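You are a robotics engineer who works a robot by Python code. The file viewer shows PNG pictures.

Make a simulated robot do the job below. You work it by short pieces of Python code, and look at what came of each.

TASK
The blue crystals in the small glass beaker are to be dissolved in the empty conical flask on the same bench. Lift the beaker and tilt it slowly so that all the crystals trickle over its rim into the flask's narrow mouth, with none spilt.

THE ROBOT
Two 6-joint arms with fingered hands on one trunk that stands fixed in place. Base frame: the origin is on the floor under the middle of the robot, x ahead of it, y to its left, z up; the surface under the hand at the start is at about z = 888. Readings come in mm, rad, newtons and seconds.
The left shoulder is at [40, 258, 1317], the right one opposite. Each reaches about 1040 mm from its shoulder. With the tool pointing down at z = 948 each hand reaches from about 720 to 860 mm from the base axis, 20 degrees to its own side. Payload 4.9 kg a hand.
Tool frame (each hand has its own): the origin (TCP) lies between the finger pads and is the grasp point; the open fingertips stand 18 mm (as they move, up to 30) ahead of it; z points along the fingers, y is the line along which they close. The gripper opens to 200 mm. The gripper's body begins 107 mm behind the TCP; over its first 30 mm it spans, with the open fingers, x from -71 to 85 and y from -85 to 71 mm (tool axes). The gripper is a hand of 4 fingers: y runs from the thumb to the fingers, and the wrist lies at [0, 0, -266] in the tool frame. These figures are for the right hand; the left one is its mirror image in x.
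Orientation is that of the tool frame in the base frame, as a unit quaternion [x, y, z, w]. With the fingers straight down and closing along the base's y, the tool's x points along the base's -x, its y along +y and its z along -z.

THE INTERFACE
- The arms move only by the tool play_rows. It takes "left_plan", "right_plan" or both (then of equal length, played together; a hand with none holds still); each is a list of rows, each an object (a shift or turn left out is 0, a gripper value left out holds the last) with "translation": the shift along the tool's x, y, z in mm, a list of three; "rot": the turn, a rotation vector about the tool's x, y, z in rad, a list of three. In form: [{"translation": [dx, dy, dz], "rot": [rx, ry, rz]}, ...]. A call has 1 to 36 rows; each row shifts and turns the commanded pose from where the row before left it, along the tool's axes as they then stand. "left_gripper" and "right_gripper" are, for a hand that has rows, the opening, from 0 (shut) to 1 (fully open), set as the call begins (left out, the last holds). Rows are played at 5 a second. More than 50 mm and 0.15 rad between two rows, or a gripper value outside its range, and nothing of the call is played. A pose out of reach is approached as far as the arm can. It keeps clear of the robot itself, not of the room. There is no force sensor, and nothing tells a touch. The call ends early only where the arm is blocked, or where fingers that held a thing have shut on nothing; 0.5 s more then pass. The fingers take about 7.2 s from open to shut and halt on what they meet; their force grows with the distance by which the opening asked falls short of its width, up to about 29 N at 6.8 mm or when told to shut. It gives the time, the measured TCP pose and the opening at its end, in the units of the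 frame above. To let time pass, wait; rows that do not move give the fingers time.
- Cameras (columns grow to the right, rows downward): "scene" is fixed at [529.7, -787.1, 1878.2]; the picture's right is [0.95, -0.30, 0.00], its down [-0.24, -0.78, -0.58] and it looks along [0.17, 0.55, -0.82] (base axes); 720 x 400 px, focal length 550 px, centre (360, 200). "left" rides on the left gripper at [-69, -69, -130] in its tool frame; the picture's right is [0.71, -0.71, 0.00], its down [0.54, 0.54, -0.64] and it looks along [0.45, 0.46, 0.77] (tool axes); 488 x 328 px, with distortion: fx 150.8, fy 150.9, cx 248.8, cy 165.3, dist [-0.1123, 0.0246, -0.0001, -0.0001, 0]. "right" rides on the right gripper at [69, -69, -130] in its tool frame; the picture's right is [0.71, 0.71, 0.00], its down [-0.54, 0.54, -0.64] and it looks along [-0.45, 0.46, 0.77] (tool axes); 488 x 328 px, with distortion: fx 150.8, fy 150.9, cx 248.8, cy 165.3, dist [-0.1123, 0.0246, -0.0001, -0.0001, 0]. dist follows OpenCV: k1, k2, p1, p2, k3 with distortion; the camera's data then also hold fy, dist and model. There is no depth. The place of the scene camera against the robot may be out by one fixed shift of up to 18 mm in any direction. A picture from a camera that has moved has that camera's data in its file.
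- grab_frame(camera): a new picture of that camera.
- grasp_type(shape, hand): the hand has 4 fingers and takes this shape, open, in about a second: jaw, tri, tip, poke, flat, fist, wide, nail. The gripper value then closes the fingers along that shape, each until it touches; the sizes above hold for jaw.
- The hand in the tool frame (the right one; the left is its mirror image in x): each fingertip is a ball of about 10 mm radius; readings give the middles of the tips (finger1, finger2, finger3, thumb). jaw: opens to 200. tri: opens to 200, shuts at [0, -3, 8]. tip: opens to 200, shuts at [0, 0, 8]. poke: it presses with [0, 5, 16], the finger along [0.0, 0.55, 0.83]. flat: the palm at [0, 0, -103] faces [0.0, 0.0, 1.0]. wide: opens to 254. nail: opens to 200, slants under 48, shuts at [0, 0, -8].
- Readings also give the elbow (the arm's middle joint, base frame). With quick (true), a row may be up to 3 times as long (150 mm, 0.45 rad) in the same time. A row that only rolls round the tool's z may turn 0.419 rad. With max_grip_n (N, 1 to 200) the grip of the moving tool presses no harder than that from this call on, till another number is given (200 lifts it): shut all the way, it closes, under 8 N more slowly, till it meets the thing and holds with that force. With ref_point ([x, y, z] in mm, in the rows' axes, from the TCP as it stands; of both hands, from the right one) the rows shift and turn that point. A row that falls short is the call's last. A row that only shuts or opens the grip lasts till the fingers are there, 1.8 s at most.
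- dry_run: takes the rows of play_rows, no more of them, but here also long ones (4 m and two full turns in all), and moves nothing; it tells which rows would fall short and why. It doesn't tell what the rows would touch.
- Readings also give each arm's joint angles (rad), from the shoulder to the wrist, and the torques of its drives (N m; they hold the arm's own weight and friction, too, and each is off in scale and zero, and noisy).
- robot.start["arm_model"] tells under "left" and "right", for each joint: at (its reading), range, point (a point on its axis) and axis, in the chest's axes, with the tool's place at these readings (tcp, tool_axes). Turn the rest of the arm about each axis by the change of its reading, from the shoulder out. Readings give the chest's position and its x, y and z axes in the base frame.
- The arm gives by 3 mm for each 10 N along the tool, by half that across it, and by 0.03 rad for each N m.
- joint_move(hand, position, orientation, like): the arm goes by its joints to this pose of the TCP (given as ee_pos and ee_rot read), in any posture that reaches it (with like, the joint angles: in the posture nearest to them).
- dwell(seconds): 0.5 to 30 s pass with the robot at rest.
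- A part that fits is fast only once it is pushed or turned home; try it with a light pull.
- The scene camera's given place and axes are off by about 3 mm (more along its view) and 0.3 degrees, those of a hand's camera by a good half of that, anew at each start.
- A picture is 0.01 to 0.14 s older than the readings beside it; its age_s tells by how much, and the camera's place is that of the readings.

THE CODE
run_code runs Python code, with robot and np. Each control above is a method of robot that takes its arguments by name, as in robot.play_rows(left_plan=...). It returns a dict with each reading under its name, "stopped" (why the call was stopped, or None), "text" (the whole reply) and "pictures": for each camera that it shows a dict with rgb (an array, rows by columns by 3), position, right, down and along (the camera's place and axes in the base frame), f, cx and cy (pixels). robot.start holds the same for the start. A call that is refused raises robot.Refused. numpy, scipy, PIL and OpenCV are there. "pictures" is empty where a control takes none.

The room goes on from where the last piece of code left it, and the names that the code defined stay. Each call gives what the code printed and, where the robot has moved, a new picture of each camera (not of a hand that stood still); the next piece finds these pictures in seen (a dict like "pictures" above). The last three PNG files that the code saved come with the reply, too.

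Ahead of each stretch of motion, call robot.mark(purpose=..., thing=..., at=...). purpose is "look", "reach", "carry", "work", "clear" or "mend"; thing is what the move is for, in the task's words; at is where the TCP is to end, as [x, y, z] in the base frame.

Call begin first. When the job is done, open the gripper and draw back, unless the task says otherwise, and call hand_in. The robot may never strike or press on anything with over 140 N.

Request:
begin()

```text
The code runs in /workdir/runs/start0.
time: 0.0
left_ee_pos: [90.3, 337.6, 302.4]
left_ee_rot: [0.751, 0.655, 0.076, 0.012]
left_grip_width: 199.9
left_shape: jaw
left_fingertips: [[-109.2, 0.1, 7.3], [-0.2, 109.0, 8.1], [109.3, 0.6, 7.7], [0.2, -108.9, 7.9]]
left_joint angles: [-0.3, 0.08, 0.0, 0.62, 0.0, -0.22, 0.0]
left_joint torques: [-2.37, 3.09, -0.04, 2.86, -0.06, 0.14, 0.01]
left_elbow: [-41.0, 286.3, 949.9]
right_ee_pos: [456.5, -516.6, 1366.6]
right_ee_rot: [0.24, 0.971, -0.001, -0.001]
right_grip_width: 200.0
right_shape: jaw
right_fingertips: [[109.4, -0.3, 7.4], [-0.4, 109.4, 8.0], [-109.2, -0.4, 8.2], [0.3, -109.4, 7.8]]
right_joint angles: [0.054, 2.416, 0.0, 1.609, -1.36, 1.948, 1.447]
right_joint torques: [14.12, 17.71, 0.43, -8.77, 0.16, 0.01, 0.1]
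right_elbow: [60.3, -508.0, 1595.6]
chest position: [1.0, -0.2, 1317.0]
chest axes: [[1.0, 0.0, 0.0], [0.0, 1.0, 0.0], [0.0, 0.0, 1.0]]
at 0 s; pictures: scene, right, left
```

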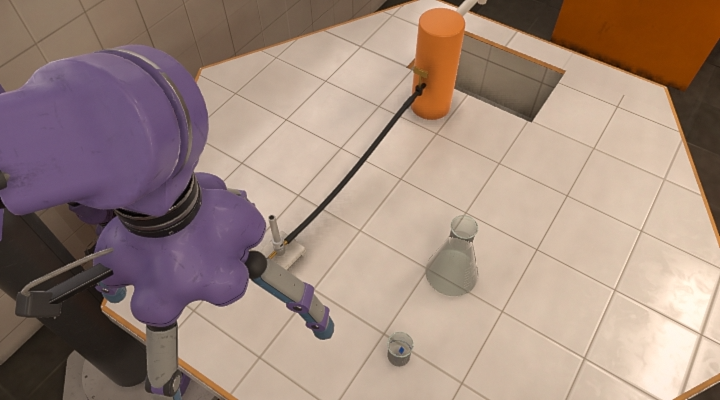

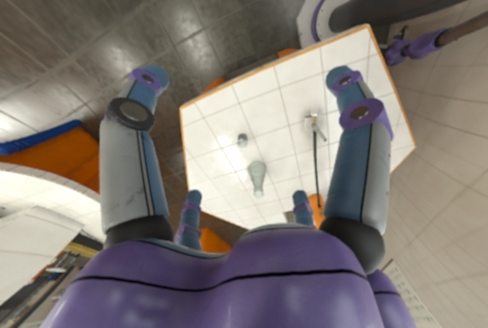

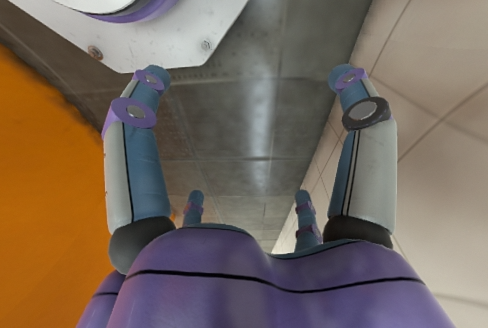

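```python
from PIL import Image
import cv2, json
print(robot.start.keys())
print(robot.start['arm_model'])
P=robot.start['pictures']
for k,v in P.items():
    print(k,{a:b for a,b in v.items() if a!='rgb'})
def crop(p,box,s,name):
    im=Image.fromarray(np.asarray(p['rgb']).astype(np.uint8)).crop(box)
    im=im.resize((im.width*s,im.height*s),Image.BICUBIC); im.save(name)
crop(P['scene'],(370,200,500,380),6,'a.png')
crop(P['right'],(215,115,295,210),10,'b.png')
crop(P['scene'],(380,325,420,372),20,'c.png')
```

```text
dict_keys(['stopped', 'text', 'time', 'left_ee_pos', 'left_ee_rot', 'left_grip_width', 'left_shape', 'left_fingertips', 'left_joint angles', 'left_joint torques', 'left_elbow', 'right_ee_pos', 'right_ee_rot', 'right_grip_width', 'right_shape', 'right_fingertips', 'right_joint angles', 'right_joint torques', 'right_elbow', 'chest position', 'chest axes', 'pictures', 'arm_model'])
{'left': {'at': [-0.30002, 0.07994, 0.0, 0.62012, 0.0, -0.22009, 0.0], 'range': [[-1.15192, 2.96706], [-0.40143, 2.56563], [0.0, 0.0], [0.03491, 2.51327], [-2.86234, 2.86234], [-2.86234, 2.86234], [-3.00197, 3.00197]], 'point': [[40.0, 181.6, 0.0], [40.0, 258.1, 0.0], [7.0, 267.0, -106.6], [-38.6, 287.9, -365.0], [-29.6, 297.7, -495.8], [55.8, 315.3, -751.9], [62.9, 319.8, -806.3]], 'axis': [[0.0, -1.0, 0.0], [0.9553, 0.0, -0.2955], [0.0, 0.0, 0.0], [-0.0236, -0.9968, -0.0763], [-0.3154, -0.065, 0.9467], [-0.1782, -0.8957, 0.4075], [-0.1306, -0.083, 0.988]], 'slides': [False, False, False, False, False, False, False], 'tcp': [90.5, 337.3, -1014.4], 'tool_axes': [[0.1304, 0.9864, 0.1001], [0.9828, -0.1419, 0.118], [0.1306, 0.083, -0.988]]}, 'right': {'at': [0.05358, 2.41501, 0.0, 1.60832, -1.35926, 1.94726, 1.44618], 'range': [[-1.15192, 2.96706], [-0.40143, 2.56563], [0.0, 0.0], [0.03491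, 2.51327], [-2.86234, 2.86234], [-2.86234, 2.86234], [-3.00197, 3.00197]], 'point': [[40.0, -181.7, 0.0], [40.0, -258.1, 0.0], [35.5, -332.5, 83.6], [57.8, -506.0, 280.3], [184.9, -524.6, 308.0], [455.3, -517.8, 314.9], [455.3, -517.8, 259.9]], 'axis': [[0.0, -1.0, 0.0], [-0.9986, 0.0, -0.0536], [0.0, 0.0, 0.0], [-0.0356, 0.7475, 0.6634], [0.9994, 0.0249, 0.0256], [0.4956, 0.7104, -0.4998], [0.0, 0.0005, -1.0]], 'slides': [False, False, False, False, False, False, False], 'tcp': [455.3, -517.7, 49.2], 'tool_axes': [[-0.8848, 0.4659, 0.0002], [0.4659, 0.8848, 0.0005], [0.0, 0.0005, -1.0]]}}
scene {'position': array([ 529.7, -787.1, 1878.2]), 'right': array([ 0.9546, -0.2979,  0.    ]), 'down': array([-0.2434, -0.78  , -0.5765]), 'along': array([ 0.1717,  0.5504, -0.8171]), 'f': 549.5, 'cx': 360.0, 'cy': 200.0, 'age_s': 0.041}
right {'position': array([ 361.6, -546.3, 1496.2]), 'right': array([-0.2964,  0.955 ,  0.0013]), 'down': array([0.7314, 0.2262, 0.6433]), 'along': array([ 0.6141,  0.1916, -0.7656]), 'f': 150.8, 'cx': 248.8, 'cy': 165.3, 'fy': 150.9, 'dist': array([-1.123e-01,  2.460e-02, -1.000e-04, -1.000e-04,  0.000e+00]), 'model': 'radial', 'age_s': 0.045}
left {'position': array([ -3.6, 268.1, 415.9]), 'right': array([-0.6019,  0.7985, -0.0131]), 'down': array([0.5183, 0.4031, 0.7542]), 'along': array([ 0.6075,  0.4472, -0.6565]), 'f': 150.8, 'cx': 248.8, 'cy': 165.3, 'fy': 150.9, 'dist': array([-1.123e-01,  2.460e-02, -1.000e-04, -1.000e-04,  0.000e+00]), 'model': 'radial', 'age_s': 0.039}
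at 0 s; pictures: a.png, b.png, c.png
```

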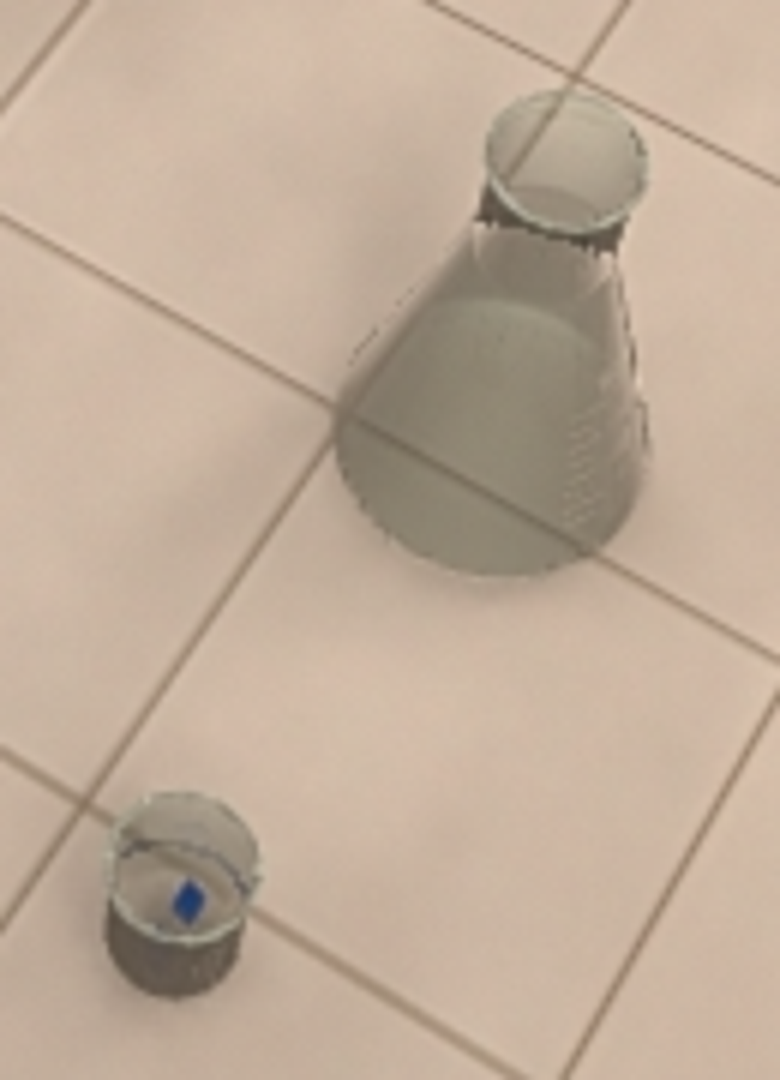

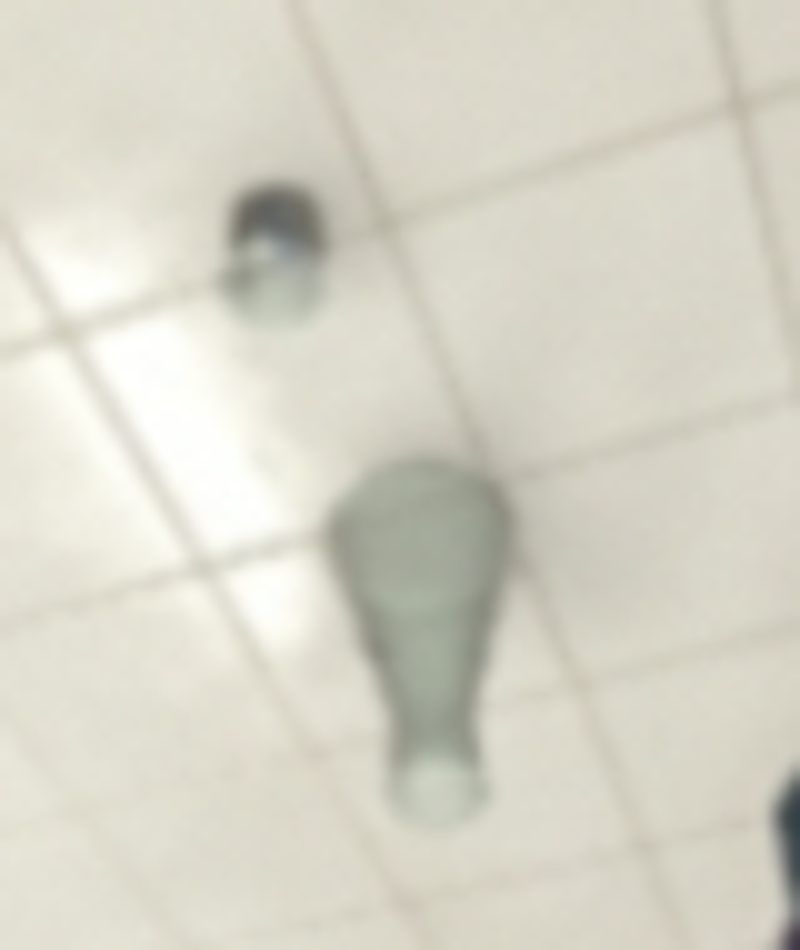

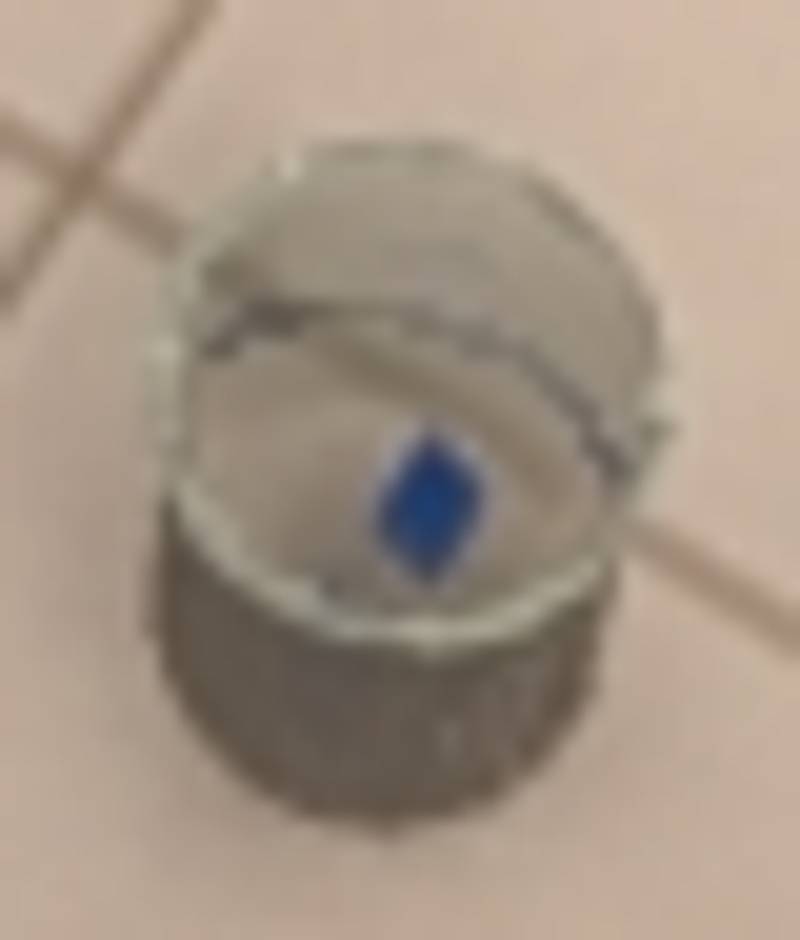

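```python
from scipy.spatial.transform import Rotation as Rot, Slerp
from scipy.optimize import least_squares
np.set_printoptions(precision=3,suppress=True,linewidth=150)
def camR(p): return np.array([p['right'],p['down'],p['along']])
def proj(p,X):
    X=np.atleast_2d(X); c=(X-p['position'])@camR(p).T
    x=c[:,0]/c[:,2]; y=c[:,1]/c[:,2]
    if 'dist' in p:
        k1,k2,p1,p2,k3=p['dist']; r2=x*x+y*y; g=1+k1*r2+k2*r2**2+k3*r2**3
        x,y=x*g+2*p1*x*y+p2*(r2+2*x*x), y*g+p1*(r2+2*y*y)+2*p2*x*y
    return np.c_[p['cx']+p['f']*x,p['cy']+p.get('fy',p['f'])*y]
def ray(p,u,v):
    x=(u-p['cx'])/p['f']; y=(v-p['cy'])/p.get('fy',p['f'])
    if 'dist' in p:
        k1,k2,p1,p2,k3=p['dist']; xd,yd=x,y
        for i in range(100):
            r2=x*x+y*y; g=1+k1*r2+k2*r2**2
            x=0.5*x+0.5*(xd-2*p1*x*y-p2*(r2+2*x*x))/g; y=0.5*y+0.5*(yd-p1*(r2+2*y*y)-2*p2*x*y)/g
    d=np.array([x,y,1])@camR(p); return d/np.linalg.norm(d)
def onz(p,u,v,z):
    d=ray(p,u,v); return p['position']+d*(z-p['position'][2])/d[2]
def tri(obs):
    A=np.zeros((3,3));b=np.zeros(3)
    for p,u,v in obs:
        d=ray(p,u,v);M=np.eye(3)-np.outer(d,d);A+=M;b+=M@p['position']
    X=np.linalg.solve(A,b)
    return X,[ (proj(p,X)[0]-[u,v]) for p,u,v in obs]
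S0=P['scene'];R0=P['right']
s=lambda x,y:(S0,370+x/6,200+y/6)
r=lambda x,y:(R0,215+x/10,115+y/10)
print('tile',tri([s(85,803),r(388,232)]))
print('tile',tri([s(342,415),r(490,487)]))
print('beaker rim',tri([s(184,866),r(275,285)]))
print('beaker bot',tri([s(175,932),r(277,225)]),onz(*s(175,932),888))
print('flask rim',tri([s(567,162),r(438,790)]))
print('flask bot',tri([s(492,437),r(422,537)]),onz(*s(492,437),888))
for uv in [(104,308),(200,68),(667,88),(718,375),(235,398),(680,398),(280,255),(432,105)]:
    print(uv,onz(S0,*uv,888))
for uv in [(181,106),(368,24),(414,146),(188,195)]:
    print(uv,onz(R0,*uv,888))
```

```text
tile (array([ 692.615, -420.457,  875.472]), [array([ 0.082, -1.611]), array([-0.455, -0.445])])
tile (array([ 817.679, -321.243,  884.329]), [array([-0.091, -0.597]), array([-0.178, -0.139])])
beaker rim (array([ 705.224, -468.711,  928.182]), [array([ 0.033, -0.683]), array([-0.186, -0.189])])
beaker bot (array([ 705.401, -469.693,  874.948]), [array([ 0.073, -0.864]), array([-0.228, -0.24 ])]) [ 702.404 -475.233  888.   ]
flask rim (array([ 860.938, -344.233, 1058.457]), [array([-0.16 , -0.657]), array([-0.206, -0.153])])
flask bot (array([ 864.133, -342.632,  880.825]), [array([-0.085, -0.567]), array([-0.161, -0.13 ])]) [ 861.346 -346.986  888.   ]
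(104, 308) [ 188.214 -216.779  888.   ]
(200, 68) [459.974 415.986 888.   ]
(667, 88) [1597.801  -18.62   888.   ]
(718, 375) [1238.294 -680.322  888.   ]
(235, 398) [ 401.044 -461.38   888.   ]
(680, 398) [1147.983 -694.476  888.   ]
(280, 255) [ 539.163 -203.373  888.   ]
(432, 105) [997.394 104.808 888.   ]
(181, 106) [ 629.607 -751.884  888.   ]
(368, 24) [ 178.692 -206.054  888.   ]
(414, 146) [461.956 406.026 888.   ]
(188, 195) [1205.828 -696.05   888.   ]
at 0 s; pictures: none, as the robot has not moved
```

```python
def view(p,box,s,name,curves=(),pts=(),gain=None):
    a=np.asarray(p['rgb']).astype(np.uint8)
    im=Image.fromarray(a).crop(box); im=np.array(im.resize((im.width*s,im.height*s),Image.BICUBIC))
    if gain: im=np.clip((im.astype(float)-gain[0])*255/(gain[1]-gain[0]),0,255).astype(np.uint8)
    im=np.ascontiguousarray(im)
    for X,col in curves:
        uv=(proj(p,X)+0.5-np.array(box[:2]))*s
        for q in uv:
            if np.all(np.abs(q)<5000): cv2.circle(im,(int(q[0]),int(q[1])),1,col,-1)
    for q in pts:
        q=(np.array(q)+0.5-np.array(box[:2]))*s; cv2.circle(im,(int(q[0]),int(q[1])),1,(255,0,0),-1)
    Image.fromarray(im).save(name)
view(S0,(0,0,720,400),2,'a.png')
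view(R0,(170,15,425,245),5,'b.png')
st=robot.start
Rt=Rot.from_quat(st['right_ee_rot']).as_matrix(); pt=np.array(st['right_ee_pos'])
tips=np.array(st['right_fingertips'])@Rt.T+pt
bases=np.array([[60,0,-90],[0,60,-90],[-60,0,-90],[0,-60,-90]])@Rt.T+pt
def ball(p,c,r):
    d=c-p['position'];d/=np.linalg.norm(d);a=np.cross(d,[0.3,0.1,1]);a/=np.linalg.norm(a);b=np.cross(d,a)
    t=np.linspace(0,2*np.pi,40)[:,None];return c+r*(np.cos(t)*a+np.sin(t)*b)
view(S0,(80,220,360,400),4,'c.png',[(ball(S0,c,10),(255,0,0)) for c in tips]+[(ball(S0,c,12),(0,255,0)) for c in bases])
```

```text
at 0 s; pictures: a.png, b.png, c.png
```

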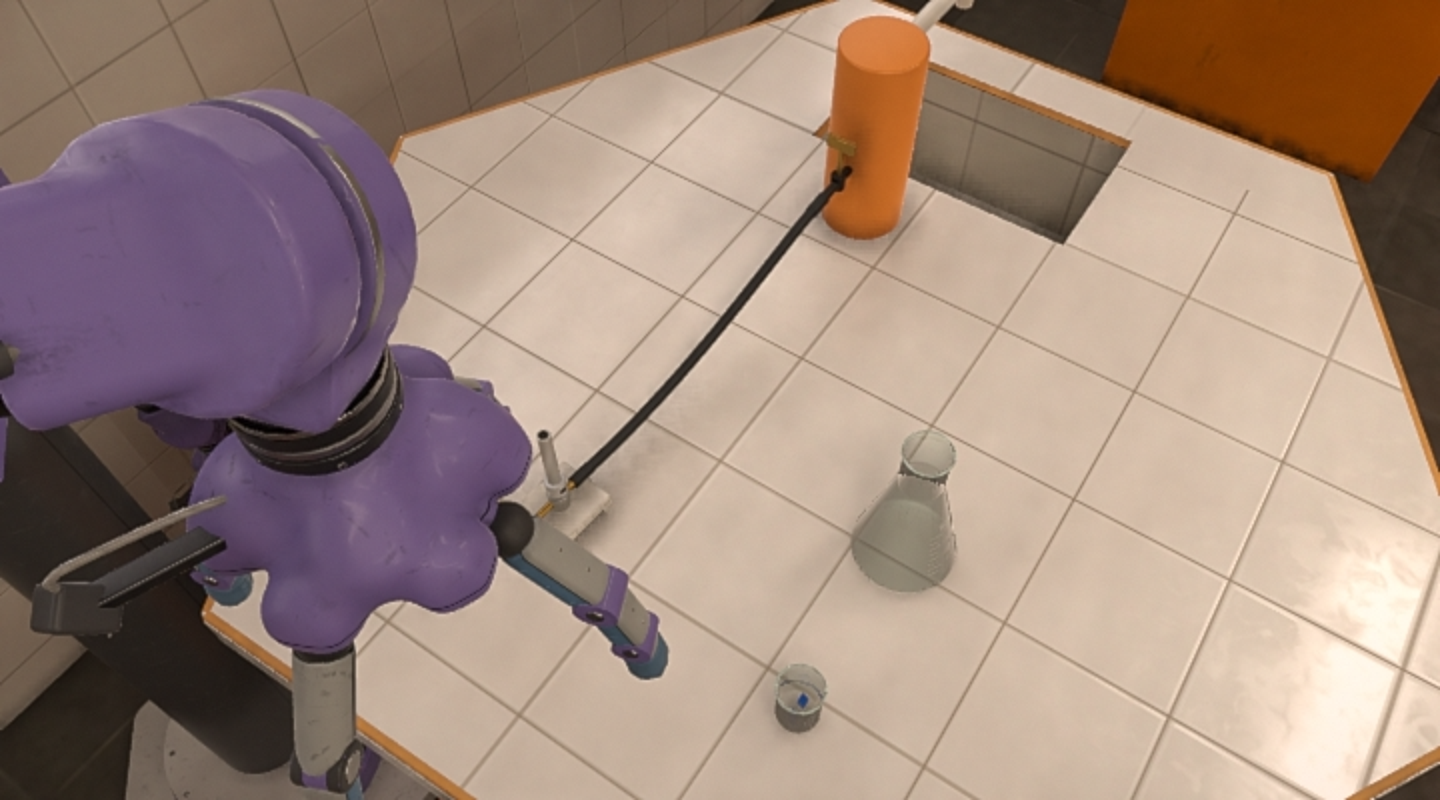

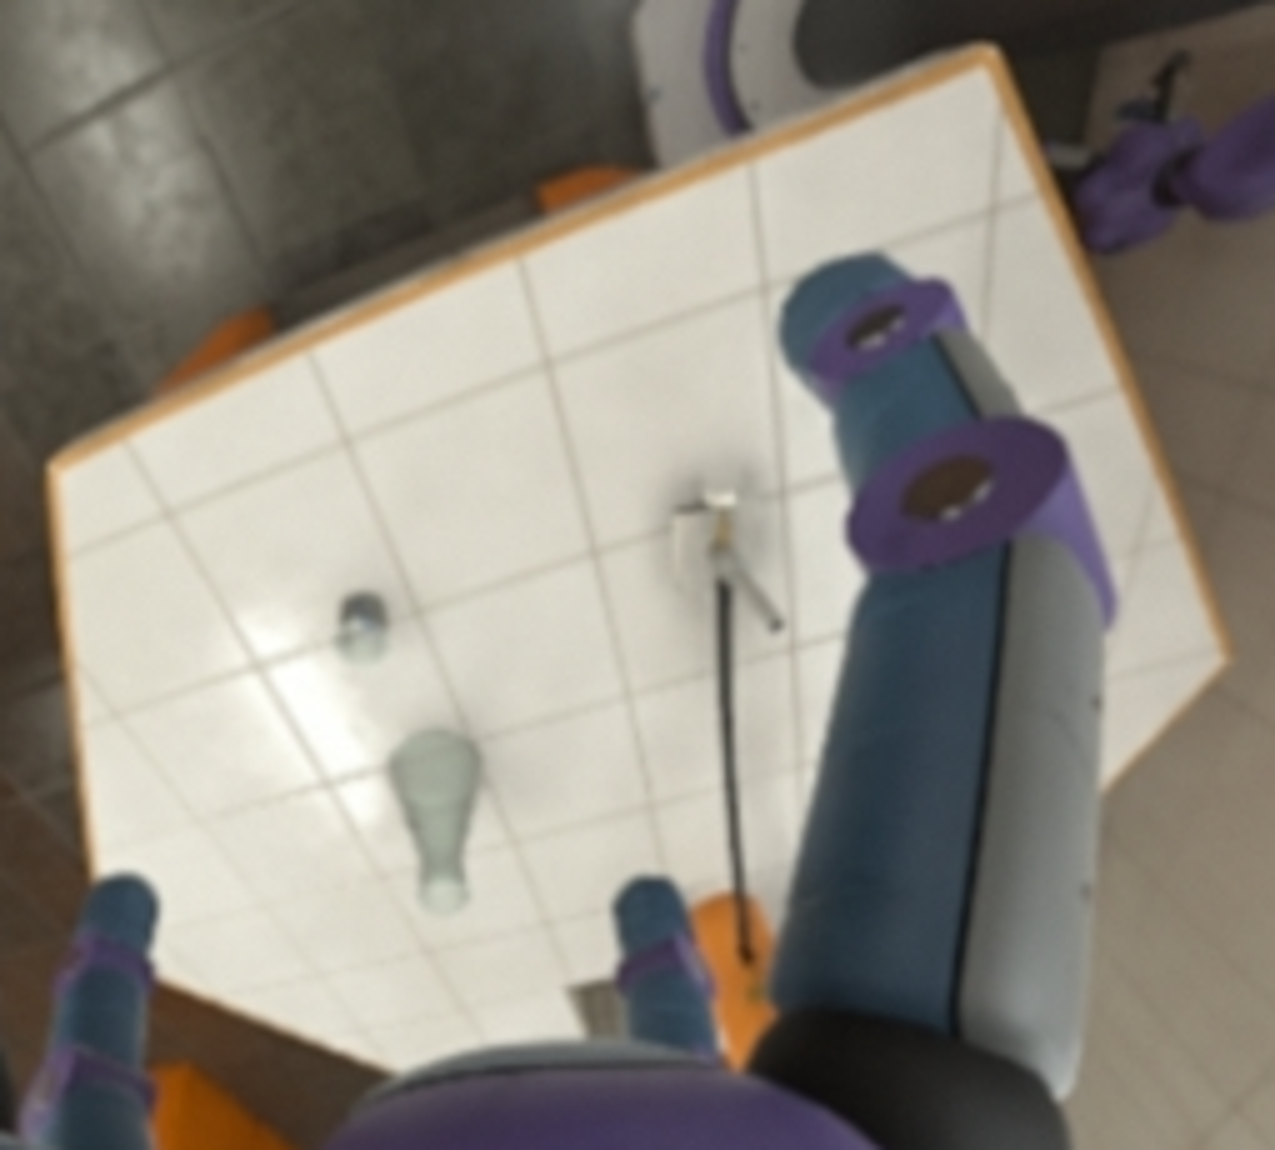

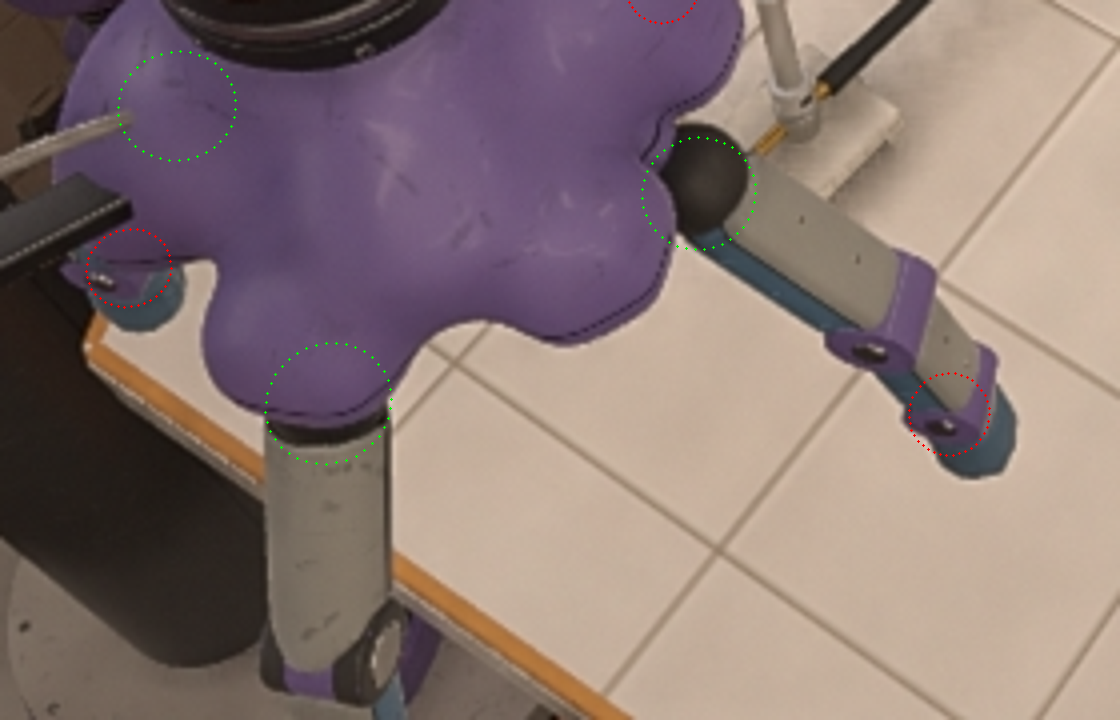

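```python
from scipy.ndimage import map_coordinates, gaussian_filter
def corr(p,d):
    q=dict(p); R=camR(p)
    q['position']=p['position']+d[:3]@R
    R2=Rot.from_rotvec(d[3:6]).as_matrix().T@R
    q['right'],q['down'],q['along']=R2
    return q
# corners: (i outward, j leftward)
sc={(0,0):(768,667),(1,0):(854,538),(2,0):(932,425),(3,0):(1000,326),(0,1):(637,582),(1,1):(722,461),(2,1):(803,358),(3,1):(873,267),(-1,1):(520,715),(1,2):(596,390),(2,2):(682,296),(1,3):(484,326),(2,3):(571,239),(1,-1):(1003,623),(2,-1):(1075,499),(3,-1):(1135,391),(0,-1):(922,768),(1,-2):(1170,717),(2,-2):(1230,580),(-1,2):(387,622)}
hc={(0,0):(419,615),(1,0):(470,743),(0,1):(595,552),(1,1):(630,697),(-1,0):(349,441),(-1,1):(550,366),(-1,2):(765,289),(0,2):(779,495),(1,2):(793,649),(-1,-1):(171,516),(0,-1):(259,664),(1,-1):(328,783),(2,1):(653,805),(-1,3):(996,207)}
def gridpt(g,i,j):
    c,s_=np.cos(g[2]),np.sin(g[2]); i=np.asarray(i,float);j=np.asarray(j,float)
    return np.stack([g[0]+c*g[3]*i-s_*g[4]*j, g[1]+s_*g[3]*i+c*g[4]*j, g[5]+0*i+0*j],-1)
tipobs=[(tips[0],np.array([80+140/4-.5,220+287/4-.5])),(tips[2],np.array([80+972/4-.5,220+433/4-.5]))]
def res(x):
    S=corr(S0,x[:6]);H=corr(R0,x[6:12]);g=x[12:]
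    r=[]
    for k,v in sc.items(): r+=list((proj(S,gridpt(g,*k))[0]-(np.array(v)/2-.5))/0.6)
    for k,v in hc.items(): r+=list((proj(H,gridpt(g,*k))[0]-(np.array(v)/5+[170,15]-.5))/0.4)
    for X,uv in tipobs: r+=list((proj(S,X)[0]-uv)/1.0)
    r+=list(x[:3]/10)+list(x[3:6]/0.005)+list(x[6:9]/2)+list(x[9:12]/0.004)
    return np.array(r)
x0=np.r_[np.zeros(12),692,-420,0.66,158,158,888]
o=least_squares(res,x0,x_scale='jac');print(o.x,o.cost);print(np.sqrt(np.diag(np.linalg.inv(o.jac.T@o.jac))))
print(o.fun)
xc=o.x
S=corr(S0,xc[:6]);H=corr(R0,xc[6:12]);print(S['position']-S0['position'])
s=lambda x,y:(S,370+x/6-.5,200+y/6-.5)
r=lambda x,y:(H,215+x/10-.5,115+y/10-.5)
print('beaker rim',tri([s(184,866),r(275,285)]))
print('beaker bot',tri([s(175,932),r(277,225)]),onz(*s(175,932),888))
print('flask rim',tri([s(567,162),r(438,790)]))
print('flask bot',tri([s(492,437),r(422,537)]),onz(*s(492,437),888))
```

```text
[  -5.792   -5.743    6.175   -0.005    0.001    0.005   -0.05     0.191    0.313   -0.003    0.001   -0.004  683.266 -424.585    0.673  164.346
  164.084  889.253] 56.18967887924774
[1.963 1.743 3.531 0.003 0.003 0.003 1.784 1.785 1.687 0.003 0.003 0.003 3.02  2.84  0.003 1.788 1.708 7.541]
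[ 0.478  1.073  1.782  0.234  0.15   0.317 -0.971  0.348 -7.638 -2.275 -0.924  0.117 -0.647 -0.089  0.764 -0.097  0.268  0.625  1.144  0.574  0.714
 -0.079  0.101  0.077  1.528 -0.192  1.555  0.093 -0.668  0.109 -0.333  0.101  2.053 -0.927 -0.668 -0.131  0.035  0.051  1.291  0.191 -0.163 -1.686
  1.407 -0.577  0.183  0.608 -0.533 -0.371 -0.844  0.647 -0.908 -0.247  0.069 -0.233  2.323 -1.04   0.384 -0.498 -0.78  -0.386 -0.146  1.045  0.515
  0.365  0.181  0.672 -1.012  1.59   0.216  0.157 -0.188 -0.223 -0.579 -0.574  0.618 -1.016  0.205  0.958 -0.025  0.096  0.157 -0.726  0.152 -0.94 ]
[-3.071  9.604 -1.735]
beaker rim (array([ 694.884, -472.057,  948.015]), [array([-0.055,  0.209]), array([0.061, 0.067])])
beaker bot (array([ 694.659, -473.443,  897.365]), [array([-0.027, -0.08 ]), array([-0.019, -0.016])]) [ 696.228 -470.612  888.   ]
flask rim (array([ 849.997, -348.647, 1069.104]), [array([0.042, 0.368]), array([0.122, 0.091])])
flask bot (array([ 851.332, -348.83 ,  897.962]), [array([-0.007,  0.266]), array([0.079, 0.068])]) [ 854.841 -343.838  888.   ]
at 0 s; pictures: none, as the robot has not moved
```

```python
def ridges(p,g,irange=(-2,5),jrange=(-3,5),w=3.0,thr=3.0,minb=120):
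    a=np.asarray(p['rgb']).astype(float); gray=gaussian_filter(a.mean(2),0.6); Hh,W=gray.shape
    ok=(a.min(2)>minb*0.8)&(a[...,0]>=a[...,2])&(a[...,0]>=a[...,1]-2)
    ok=cv2.erode(cv2.morphologyEx(ok.astype(np.uint8),cv2.MORPH_CLOSE,np.ones((3,3))),np.ones((7,7)))>0
    out=[]
    for fam,(ra,rb) in enumerate([(irange,jrange),(jrange,irange)]):
        for k in range(*ra):
            t=np.arange(rb[0],rb[1],0.02); t=t[np.abs(t-np.round(t))>0.07]
            f=lambda t:(gridpt(g,k+0*t,t) if fam==0 else gridpt(g,t,k+0*t))
            X=f(t); c=(X-p['position'])@camR(p).T
            uv=proj(p,X); uv2=proj(p,f(t+0.001)); last=None
            for q,q2,cc in zip(uv,uv2,c):
                if cc[2]<=0 or np.hypot(cc[0],cc[1])/cc[2]>1.7: continue
                if not(6<q[0]<W-7 and 6<q[1]<Hh-7) or not ok[int(q[1]),int(q[0])]: continue
                if last is not None and np.linalg.norm(q-last)<5: continue
                last=q
                d=(q2-q)/np.linalg.norm(q2-q); n=np.array([-d[1],d[0]])
                ss=np.arange(-w-2,w+2.01,0.1)
                pr=np.mean([map_coordinates(gray,(q+d*e+ss[:,None]*n).T[::-1],order=1) for e in(-2,-1,0,1,2)],0)
                rs=(pr[:-40]+pr[40:])/2-pr[20:-20]; rs=gaussian_filter(rs,4); m=rs.argmax()
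                if rs[m]>thr and 0<m<len(rs)-1 and abs(pr[m]-pr[m+40])<rs[m]*1.0:
                    out.append((fam,k,*(q+n*ss[20+m])))
    return np.array(out)
def normpts(p,uv):
    q=dict(p);q['right'],q['down'],q['along']=np.eye(3)
    return np.array([ray(q,u,v) for u,v in uv])
def lineres(p,g,L,D):
    fam=L[:,0];k=L[:,1]
    A=np.where(fam[:,None]==0,gridpt(g,k,0*k),gridpt(g,0*k,k)); B=np.where(fam[:,None]==0,gridpt(g,k,0*k+1),gridpt(g,0*k+1,k))
    n=np.cross(A-p['position'],B-A);n/=np.linalg.norm(n,axis=1)[:,None]
    return (n*(D@camR(p))).sum(1)*p['f']
LS=ridges(S,xc[12:],minb=110);LH=ridges(H,xc[12:],thr=2)
DS=normpts(S,LS[:,2:]);DH=normpts(H,LH[:,2:])
print(len(LS),len(LH))
def res2(x):
    S=corr(S0,x[:6]);H=corr(R0,x[6:12]);g=x[12:]
    r=[lineres(S,g,LS,DS)/0.3,lineres(H,g,LH,DH)/0.2]
    for X,uv in tipobs: r+=[(proj(S,X)[0]-uv)/1.0]
    r+=[x[:3]/10,x[3:6]/0.005,x[6:9]/2,x[9:12]/0.004,[(g[5]-888)/5]]
    return np.concatenate(r)
o=least_squares(res2,xc,x_scale='jac',loss='soft_l1');print(o.x,o.cost);print(np.sqrt(np.diag(np.linalg.inv(o.jac.T@o.jac))))
xc=o.x;S=corr(S0,xc[:6]);H=corr(R0,xc[6:12]);print(S['position']-S0['position'])
print(np.median(np.abs(lineres(S,xc[12:],LS,DS))),np.median(np.abs(lineres(H,xc[12:],LH,DH))))
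s=lambda x,y:(S,370+x/6-.5,200+y/6-.5)
r=lambda x,y:(H,215+x/10-.5,115+y/10-.5)
print('beaker rim',tri([s(184,866),r(275,285)]))
print('beaker bot',tri([s(175,932),r(277,225)]),onz(*s(175,940),xc[-1]))
print('flask rim',tri([s(567,162),r(438,790)]))
print('flask bot',tri([s(492,437),r(422,537)]),onz(*s(492,437),xc[-1]))
view(S,(0,0,720,400),2,'a.png',pts=LS[:,2:]);view(H,(170,15,425,245),4,'b.png',pts=LH[:,2:])
```

```text
632 202
[  -4.569   -2.779    6.504   -0.001   -0.001    0.005    4.093    2.89     0.36     0.001    0.001   -0.005  682.213 -421.512    0.672  164.415
  164.515  888.45 ] 70.71380303933992
[1.364 1.081 2.942 0.    0.002 0.003 1.644 1.611 1.481 0.001 0.002 0.003 1.512 1.96  0.004 1.005 1.003 4.449]
[-2.568  7.108 -3.713]
0.04296457946859483 0.06818344390423728
beaker rim (array([ 695.205, -468.462,  945.052]), [array([-0.014, -0.211]), array([-0.055, -0.055])])
beaker bot (array([ 694.889, -469.769,  894.139]), [array([ 0.013, -0.37 ]), array([-0.096, -0.101])]) [ 694.723 -470.877  888.45 ]
flask rim (array([ 850.789, -344.636, 1066.623]), [array([-0.068, -0.187]), array([-0.055, -0.042])])
flask bot (array([ 851.995, -344.465,  894.563]), [array([-0.029,  0.058]), array([0.019, 0.019])]) [ 854.085 -341.565  888.45 ]
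at 0 s; pictures: a.png, b.png
```

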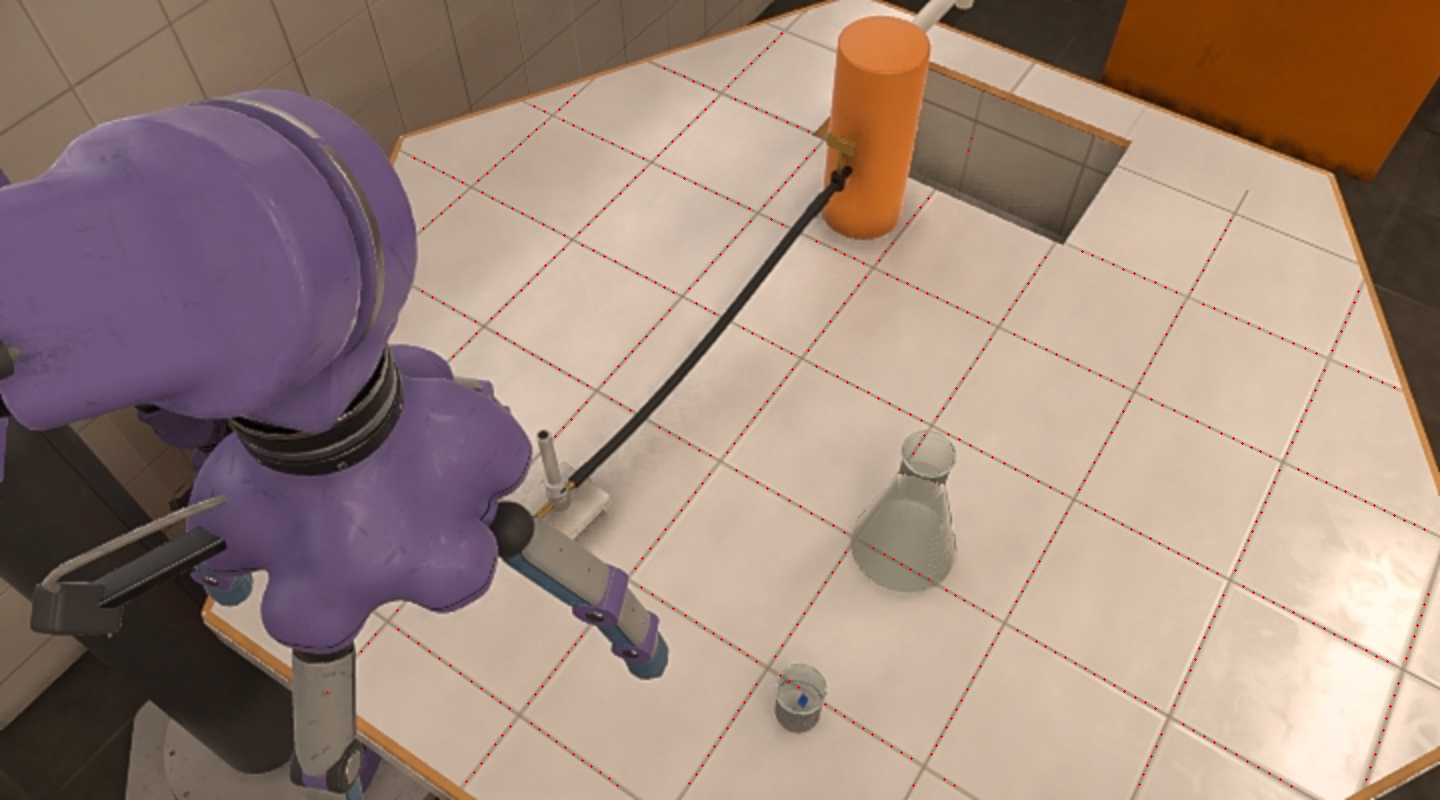

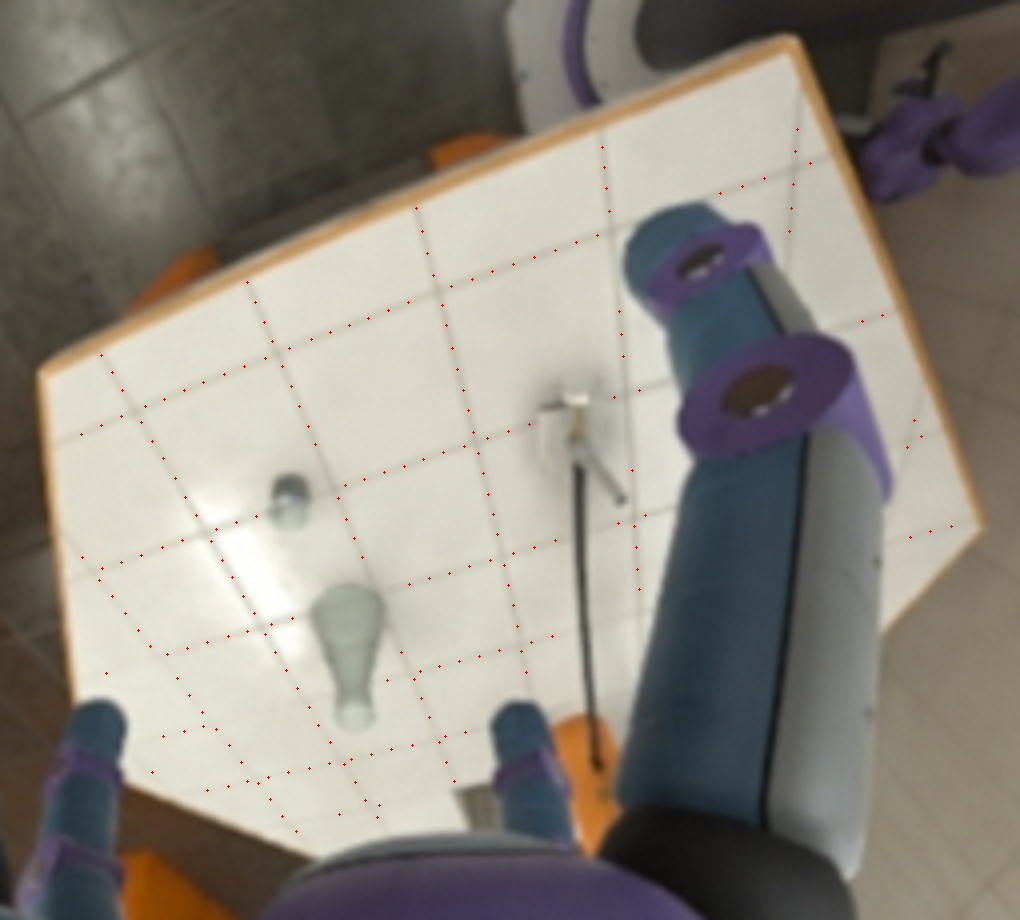

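```python
AM=robot.start['arm_model']['right']; chest=np.array(robot.start['chest position'])
q_at=np.array(AM['at']);PT=np.array(AM['point']);AX=np.array(AM['axis']);RG=np.array(AM['range']);JI=[0,1,3,4,5,6]
def fk(q,allp=False):
    R=np.eye(3);t=np.zeros(3);ps=[]
    for i in range(7):
        ps.append(R@PT[i]+t+chest)
        if i==2: continue
        Ri=Rot.from_rotvec(AX[i]/np.linalg.norm(AX[i])*(q[i]-q_at[i])).as_matrix()
        t=R@(PT[i]-Ri@PT[i])+t;R=R@Ri
    p=R@np.array(AM['tcp'])+t+chest;Rt=R@np.array(AM['tool_axes']).T
    return (p,Rt,np.array(ps)) if allp else (p,Rt)
def ik(p,R,q0):
    def f(x):
        q=np.zeros(7);q[JI]=x;pp,RR=fk(q)
        return np.r_[pp-p,200*Rot.from_matrix(RR@R.T).as_rotvec()]
    o=least_squares(f,np.clip(np.array(q0)[JI],RG[JI,0]+1e-4,RG[JI,1]-1e-4),bounds=(RG[JI,0],RG[JI,1]),max_nfev=40)
    q=np.zeros(7);q[JI]=o.x;return q,np.linalg.norm(o.fun)
Rz=lambda d:Rot.from_euler('z',d,degrees=True).as_matrix()
Ry=lambda d:Rot.from_euler('y',d,degrees=True).as_matrix()
Rx=lambda d:Rot.from_euler('x',d,degrees=True).as_matrix()
# beaker frame: X = lip direction, Z up. tool down with camera (+x,-y) on the -X side
h=np.sqrt(.5)
T0=np.array([[-h,h,0],[h,h,0],[0,0,-1.]]).T
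print(np.linalg.det(T0),T0@[69,-69,-130])
def Tb(th,side=0): return Rx(side)@Ry(-th)@T0
B=np.array([695,-469,888.5]);F=np.array([851,-345,1066.]);HB=57
lipb=np.array([24,0,HB])
def grasp_b(th,side=0,hc=38):
    R=Tb(th,side);return np.array([0,0,hc])-12*R[:,2],R
def toolpose(lipw,az,phi,gb):
    Rb=Rz(az)@Ry(phi);return lipw+Rb@(gb[0]-lipb),Rb@gb[1]
def follow(poses,q):
    out=[]
    for p,R in poses:
        q,e=ik(p,R,q);out.append((q,e))
    return out
def interp(a,b,n):
    sl=Slerp([0,1],Rot.from_matrix([a[1],b[1]]))
    return [(a[0]+(b[0]-a[0])*t,sl(t).as_matrix()) for t in np.linspace(0,1,n+1)[1:]]
gb=grasp_b(25)
for az0,azp in [(-25,100),(-25,120),(-25,145),(-25,180),(-25,-110),(-25,-130),(-25,-160)]:
    lip0=B+Rz(az0)@lipb
    G=toolpose(lip0,az0,0,gb)
    o=follow(interp((pt,Rt),G,6),q_at);q=o[-1][0]
    print('az',az0,azp,'grasp',q,round(o[-1][1],1))
    ps=[toolpose(lip0+(F+[0,0,18]-lip0)*t,az0+(azp-az0)*t,70*t*t,gb) for t in np.linspace(0,1,9)[1:]]+[toolpose(F+[0,0,18],azp,ph,gb) for ph in (80,90,100,110,120,135)]
    for i,(q,e) in enumerate(follow(ps,q)):
        if i%2: print('   ',i,q,round(e,1),fk(q,True)[2][3].round(),fk(q,True)[2][5].round())
```

```text
1.0 [-97.581  -0.    130.   ]
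az -25 100 grasp [-0.902  2.566  0.     1.611 -0.954  0.234  3.002] 34.7
    1 [-0.883  2.566  0.     1.51  -0.198  0.38   1.704] 31.2 [ 304. -462. 1490.] [ 591. -492. 1215.]
    3 [-0.881  2.566  0.     1.35  -0.118  0.724  0.963] 82.4 [ 303. -462. 1491.] [ 623. -526. 1260.]
    5 [-0.763  2.566  0.     1.437 -0.306  0.628  0.577] 167.6 [ 281. -462. 1521.] [ 612. -508. 1303.]
    7 [-0.624  2.566  0.     1.732 -2.096  0.199  1.685] 230.6 [ 250. -462. 1552.] [ 558. -444. 1298.]
    9 [-0.615  2.566  0.     1.86  -2.862  0.534  2.007] 256.8 [ 248. -462. 1554.] [ 528. -417. 1272.]
    11 [-0.582  2.566  0.     1.912 -2.862  0.689  1.727] 285.5 [ 240. -462. 1561.] [ 516. -406. 1277.]
    13 [-0.548  2.566  0.     1.945 -2.862  0.789  1.431] 329.4 [ 232. -462. 1567.] [ 508. -399. 1285.]
az -25 120 grasp [-0.902  2.566  0.     1.611 -0.954  0.234  3.002] 34.7
    1 [-0.896  2.566  0.     1.481 -0.151  0.423  1.557] 27.8 [ 306. -462. 1487.] [ 596. -499. 1216.]
    3 [-0.899  2.566  0.     1.316 -0.105  0.764  0.763] 83.4 [ 306. -462. 1486.] [ 627. -533. 1260.]
    5 [-0.763  2.566  0.     1.451 -0.287  0.556  0.314] 164.1 [ 281. -462. 1521.] [ 610. -505. 1299.]
    7 [-0.656  2.566  0.     1.734  0.295 -0.199 -0.824] 199.4 [ 258. -462. 1545.] [ 557. -444. 1281.]
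    9 [-0.674  2.566  0.     1.854  0.173 -0.624 -0.722] 212.5 [ 262. -462. 1541.] [ 526. -418. 1245.]
    11 [-0.756  2.566  0.     1.912  0.133 -1.055 -0.721] 226.1 [ 279. -462. 1522.] [ 502. -406. 1195.]
    13 [-0.922  2.566  0.     1.877  0.094 -1.565 -0.766] 241.3 [ 310. -462. 1480.] [ 486. -413. 1125.]
az -25 145 grasp [-0.902  2.566  0.     1.611 -0.954  0.234  3.002] 34.7
    1 [-0.913  2.566  0.     1.441 -0.104  0.484  1.381] 24.5 [ 309. -462. 1482.] [ 603. -507. 1216.]
    3 [-0.92   2.566  0.     1.275 -0.091  0.811  0.516] 86.5 [ 310. -462. 1480.] [ 633. -542. 1260.]
    5 [-0.768  2.566  0.     1.461 -0.218  0.481 -0.053] 158.8 [ 282. -462. 1519.] [ 608. -503. 1293.]
    7 [-0.701  2.566  0.     1.696 -0.521 -0.237 -0.323] 160.5 [ 268. -462. 1535.] [ 563. -452. 1267.]
    9 [-0.729  2.566  0.     1.801 -0.182 -0.632 -0.623] 158.0 [ 274. -462. 1529.] [ 535. -429. 1229.]
    11 [-0.81   2.566  0.     1.849 -0.114 -1.04  -0.645] 162.7 [ 290. -462. 1509.] [ 513. -419. 1181.]
    13 [-0.961  2.566  0.     1.814 -0.087 -1.515 -0.624] 177.6 [ 316. -462. 1469.] [ 498. -427. 1116.]
az -25 180 grasp [-0.902  2.566  0.     1.611 -0.954  0.234  3.002] 34.7
    1 [-0.942  2.566  0.     1.379 -0.057  0.579  1.149] 21.5 [ 313. -462. 1474.] [ 613. -520. 1217.]
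    3 [-0.946  2.566  0.     1.226 -0.074  0.866  0.179] 93.7 [ 314. -462. 1473.] [ 639. -552. 1260.]
    5 [-0.784  2.566  0.     1.46  -0.031  0.421 -0.655] 150.5 [ 285. -462. 1515.] [ 608. -503. 1284.]
    7 [-0.774  2.566  0.     1.57   1.453  0.387 -3.002] 115.1 [ 283. -462. 1518.] [ 587. -480. 1260.]
    9 [-0.796  2.566  0.     1.528  1.421  0.48  -3.002] 104.5 [ 288. -462. 1513.] [ 595. -489. 1259.]
    11 [-0.83   2.566  0.     1.478  1.398  0.587 -3.002] 131.3 [ 294. -462. 1504.] [ 602. -500. 1254.]
    13 [-0.904  2.566  0.     1.391  1.385  0.762 -3.002] 193.4 [ 307. -462. 1485.] [ 614. -518. 1235.]
az -25 -110 grasp [-0.902  2.566  0.     1.611 -0.954  0.234  3.002] 34.7
    1 [-0.829  2.566  0.     1.613 -0.616  0.28   3.002] 89.2 [ 294. -462. 1504.] [ 573. -470. 1219.]
    3 [-0.797  2.566  0.     1.523 -0.167  0.507  2.912] 131.6 [ 288. -462. 1512.] [ 595. -490. 1259.]
    5 [-0.865  2.566  0.     1.33   0.202  0.869  2.944] 141.8 [ 300. -462. 1495.] [ 627. -531. 1276.]
    7 [-0.96   2.566  0.     1.212  0.604  1.099  3.002] 113.5 [ 316. -462. 1470.] [ 640. -554. 1256.]
    9 [-1.089  2.566  0.     1.088  0.729  1.348  2.882] 89.0 [ 334. -462. 1433.] [ 649. -578. 1217.]
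    11 [-1.152  2.566  0.     1.078  0.874  1.493  2.779] 84.3 [ 340. -462. 1414.] [ 643. -580. 1182.]
    13 [-1.152  2.566  0.     1.2    1.094  1.591  2.66 ] 117.0 [ 340. -462. 1414.] [ 620. -557. 1146.]
az -25 -130 grasp [-0.902  2.566  0.     1.611 -0.954  0.234  3.002] 34.7
    1 [-0.835  2.566  0.     1.597 -0.548  0.302  3.002] 96.0 [ 295. -462. 1503.] [ 576. -474. 1220.]
    3 [-0.815  2.566  0.     1.494 -0.106  0.537  3.002] 138.2 [ 291. -462. 1508.] [ 600. -496. 1257.]
    5 [-0.895  2.566  0.     1.326  0.354  0.826  3.002] 140.2 [ 306. -462. 1487.] [ 626. -531. 1260.]
    7 [-0.917  2.566  0.     1.352  0.904  0.862  3.002] 100.6 [ 309. -462. 1481.] [ 620. -526. 1239.]
    9 [-1.007  2.566  0.     1.256  0.97   1.076  2.948] 64.3 [ 323. -462. 1457.] [ 629. -546. 1215.]
    11 [-1.139  2.566  0.     1.187  1.125  1.355  2.719] 50.9 [ 339. -462. 1418.] [ 625. -559. 1158.]
    13 [-1.152  2.566  0.     1.304  1.322  1.536  2.486] 81.4 [ 340. -462. 1414.] [ 597. -536. 1118.]
az -25 -160 grasp [-0.902  2.566  0.     1.611 -0.954  0.234  3.002] 34.7
    1 [-0.846  2.566  0.     1.57  -0.447  0.337  3.002] 106.4 [ 297. -462. 1500.] [ 582. -480. 1220.]
    3 [-0.87   2.566  0.     1.429  0.083  0.587  3.002] 150.1 [ 301. -462. 1494.] [ 609. -510. 1244.]
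    5 [-0.874  2.566  0.     1.469  0.798  0.542  3.002] 146.2 [ 302. -462. 1493.] [ 601. -501. 1231.]
    7 [-0.819  2.566  0.     1.544  1.402  0.535  3.002] 101.1 [ 292. -462. 1507.] [ 590. -485. 1242.]
    9 [-0.876  2.566  0.     1.528  1.554  0.722  2.775] 65.5 [ 302. -462. 1492.] [ 588. -489. 1215.]
    11 [-0.979  2.566  0.     1.534  1.705  1.061  2.419] 52.2 [ 319. -462. 1464.] [ 573. -487. 1157.]
    13 [-1.138  2.566  0.     1.475  1.638  1.542  2.151] 73.1 [ 339. -462. 1418.] [ 557. -500. 1086.]
at 0 s; pictures: none, as the robot has not moved
```

```python
AXn=[a/np.linalg.norm(a) if np.linalg.norm(a)>0 else a for a in AX]
KK=[np.array([[0,-a[2],a[1]],[a[2],0,-a[0]],[-a[1],a[0],0]]) for a in AXn];K2=[k@k for k in KK]
TC=np.array(AM['tcp']);TA=Rot.from_matrix(np.array(AM['tool_axes']).T).as_matrix();I3=np.eye(3)
def fk(q,allp=False):
    R=I3;t=np.zeros(3);ps=[];ax=[]
    for i in range(7):
        ps.append(R@PT[i]+t+chest);ax.append(R@AXn[i])
        if i==2: continue
        d=q[i]-q_at[i];Ri=I3+np.sin(d)*KK[i]+(1-np.cos(d))*K2[i]
        t=R@(PT[i]-Ri@PT[i])+t;R=R@Ri
    p=R@TC+t+chest
    return (p,R@TA,np.array(ps),np.array(ax)) if allp else (p,R@TA)
def ik(p,R,q0,n=40):
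    q=np.array(q0,float)
    for it in range(n):
        pp,RR,ps,ax=fk(q,True)
        e=np.r_[p-pp,200*Rot.from_matrix(R@RR.T).as_rotvec()]
        if np.linalg.norm(e)<0.05: break
        J=np.r_[np.cross(ax[JI],pp-ps[JI]).T,200*ax[JI].T]
        dq=J.T@np.linalg.solve(J@J.T+4*np.eye(6),e); m=np.abs(dq).max()
        q[JI]+=dq*min(1,0.4/m); q=np.clip(q,RG[:,0],RG[:,1])
    return q,np.linalg.norm(e)
rng=np.random.default_rng(0)
def allik(p,R,n=40):
    sol=[]
    for i in range(n):
        q,e=ik(p,R,rng.uniform(RG[:,0],RG[:,1]))
        if e<0.5 and not any(np.abs(q-s_).max()<0.05 for s_ in sol): sol.append(q)
    return sol
print('start',*allik(pt,Rt),sep='\n')
for az0 in(-70,-25,20,70):
    G=toolpose(B+Rz(az0)@lipb,az0,0,gb);print('grasp',az0,*allik(*G),sep='\n   ')
for azp in (100,120,145,180,-150,-120,-100):
    for ph in (60,90,130):
        print('pour',azp,ph,*allik(*toolpose(F+[0,0,18],azp,ph,gb),n=25))
```

```text
start
[ 0.051  2.421  0.     1.608 -1.354  1.946  1.446]
grasp
   -70
   [0.624 0.21  0.    1.377 2.093 2.273 2.572]
   [ 0.625  0.21   0.     1.377  0.597 -2.273  1.077]
grasp
   -25
   [ 0.454  0.416  0.     1.588  0.905 -2.013  0.277]
   [0.454 0.416 0.    1.588 2.709 2.013 2.082]
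grasp
   20
   [ 0.46   0.601  0.     1.476  1.345 -1.878 -0.562]
   [-0.959  2.54   0.     1.476 -0.073  0.393  1.325]
grasp
   70
   [ 0.754  0.552  0.     1.011  1.641 -2.22  -1.407]
pour 100 60
pour 100 90
pour 100 130
pour 120 60 [ 1.208 -0.038  0.     0.717  0.093 -1.953 -2.317] [ 1.208 -0.038  0.     0.717  1.96   1.953 -0.45 ]
pour 120 90 [ 0.918 -0.187  0.     0.994 -0.638 -1.638 -2.364] [ 0.918 -0.187  0.     0.995  1.521  1.638 -0.205]
pour 120 130 [ 0.8   -0.213  0.     0.731  0.715  1.454  0.494] [ 0.8   -0.213  0.     0.731 -1.59  -1.454 -1.81 ]
pour 145 60 [ 1.045  0.019  0.     1.033  0.286 -1.888 -2.807] [ 1.045  0.019  0.     1.033  2.219  1.888 -0.874]
pour 145 90 [ 0.686 -0.101  0.     1.419 -0.336 -1.349 -2.957] [ 0.686 -0.1    0.     1.419  2.045  1.349 -0.576]
pour 145 130 [ 0.458 -0.133  0.     1.3    1.074  0.736  0.63 ] [ 0.458 -0.133  0.     1.299 -1.687 -0.737 -2.129]
pour 180 60 [ 0.985  0.153  0.     1.14   0.722 -1.837  2.872] [ 0.985  0.153  0.     1.14   2.705  1.837 -1.429]
pour 180 90 [ 0.585  0.216  0.     1.574  0.546 -1.204  2.688]
pour 180 130 [ 0.322  0.198  0.     1.485 -0.418  0.034  2.956] [ 0.322  0.199  0.     1.485  2.734 -0.034 -0.163]
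pour -150 60 [ 1.066  0.246  0.     0.967  1.099 -1.876  2.361]
pour -150 90 [ 0.69   0.417  0.     1.327 -2.491  1.281 -1.783] [ 0.69   0.417  0.     1.327  1.365 -1.281  2.073]
pour -150 130 [ 0.472  0.412  0.     1.186  2.418 -0.789  0.848] [ 0.472  0.412  0.     1.186 -1.134  0.788 -2.705]
pour -120 60 [ 1.397  0.267  0.     0.34   1.241 -1.897  1.712]
pour -120 90 [ 1.109  0.411  0.     0.591  1.844 -1.781  1.561] [ 1.109  0.411  0.     0.591 -2.404  1.781 -2.688]
pour -120 130
pour -100 60
pour -100 90
pour -100 130
at 0 s; pictures: none, as the robot has not moved
```

```python
def avg(cam,n=8):
    fr=[robot.grab_frame(camera=cam)['pictures'][cam] for i in range(n)]
    p=dict(fr[-1]);p['rgb']=np.mean([np.asarray(f['rgb'],float) for f in fr],0)
    print(cam,'noise',np.std(np.asarray(fr[0]['rgb'],float)-fr[1]['rgb']));return p
S0=avg('scene');R0=avg('right');S=corr(S0,xc[:6]);H=corr(R0,xc[6:12])
def circ(c,r,R=np.eye(3),n=48):
    t=np.linspace(0,2*np.pi,n,endpoint=False);return np.asarray(c)+np.c_[r*np.cos(t),r*np.sin(t),0*t]@R.T
view(S,(380,325,420,372),20,'a.png',[(circ([695.2,-468.2,945],23),(255,0,0)),(circ([695.2,-468.2,891],21),(0,255,0))],gain=(70,210))
view(H,(230,128,256,153),32,'b.png',[(circ([695.2,-468.2,945],23),(255,0,0)),(circ([695.2,-468.2,891],21),(0,255,0))],gain=(70,250))
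view(S,(420,208,485,300),10,'c.png',[(circ([851,-344.6,1066],24),(255,0,0)),(circ([851,-344.6,895],53),(0,255,0))],gain=(70,210))
print('burner top',tri([(S,272,217.5),(H,170+776/5-.5,15+625/5-.5)]))
```

```text
scene noise 1.0773750466710763
right noise 2.4052414002921108
burner top (array([ 536.953, -198.972, 1030.035]), [array([-0.179, -0.429]), array([-0.218, -0.09 ])])
at 0 s; pictures: a.png, b.png, c.png
```

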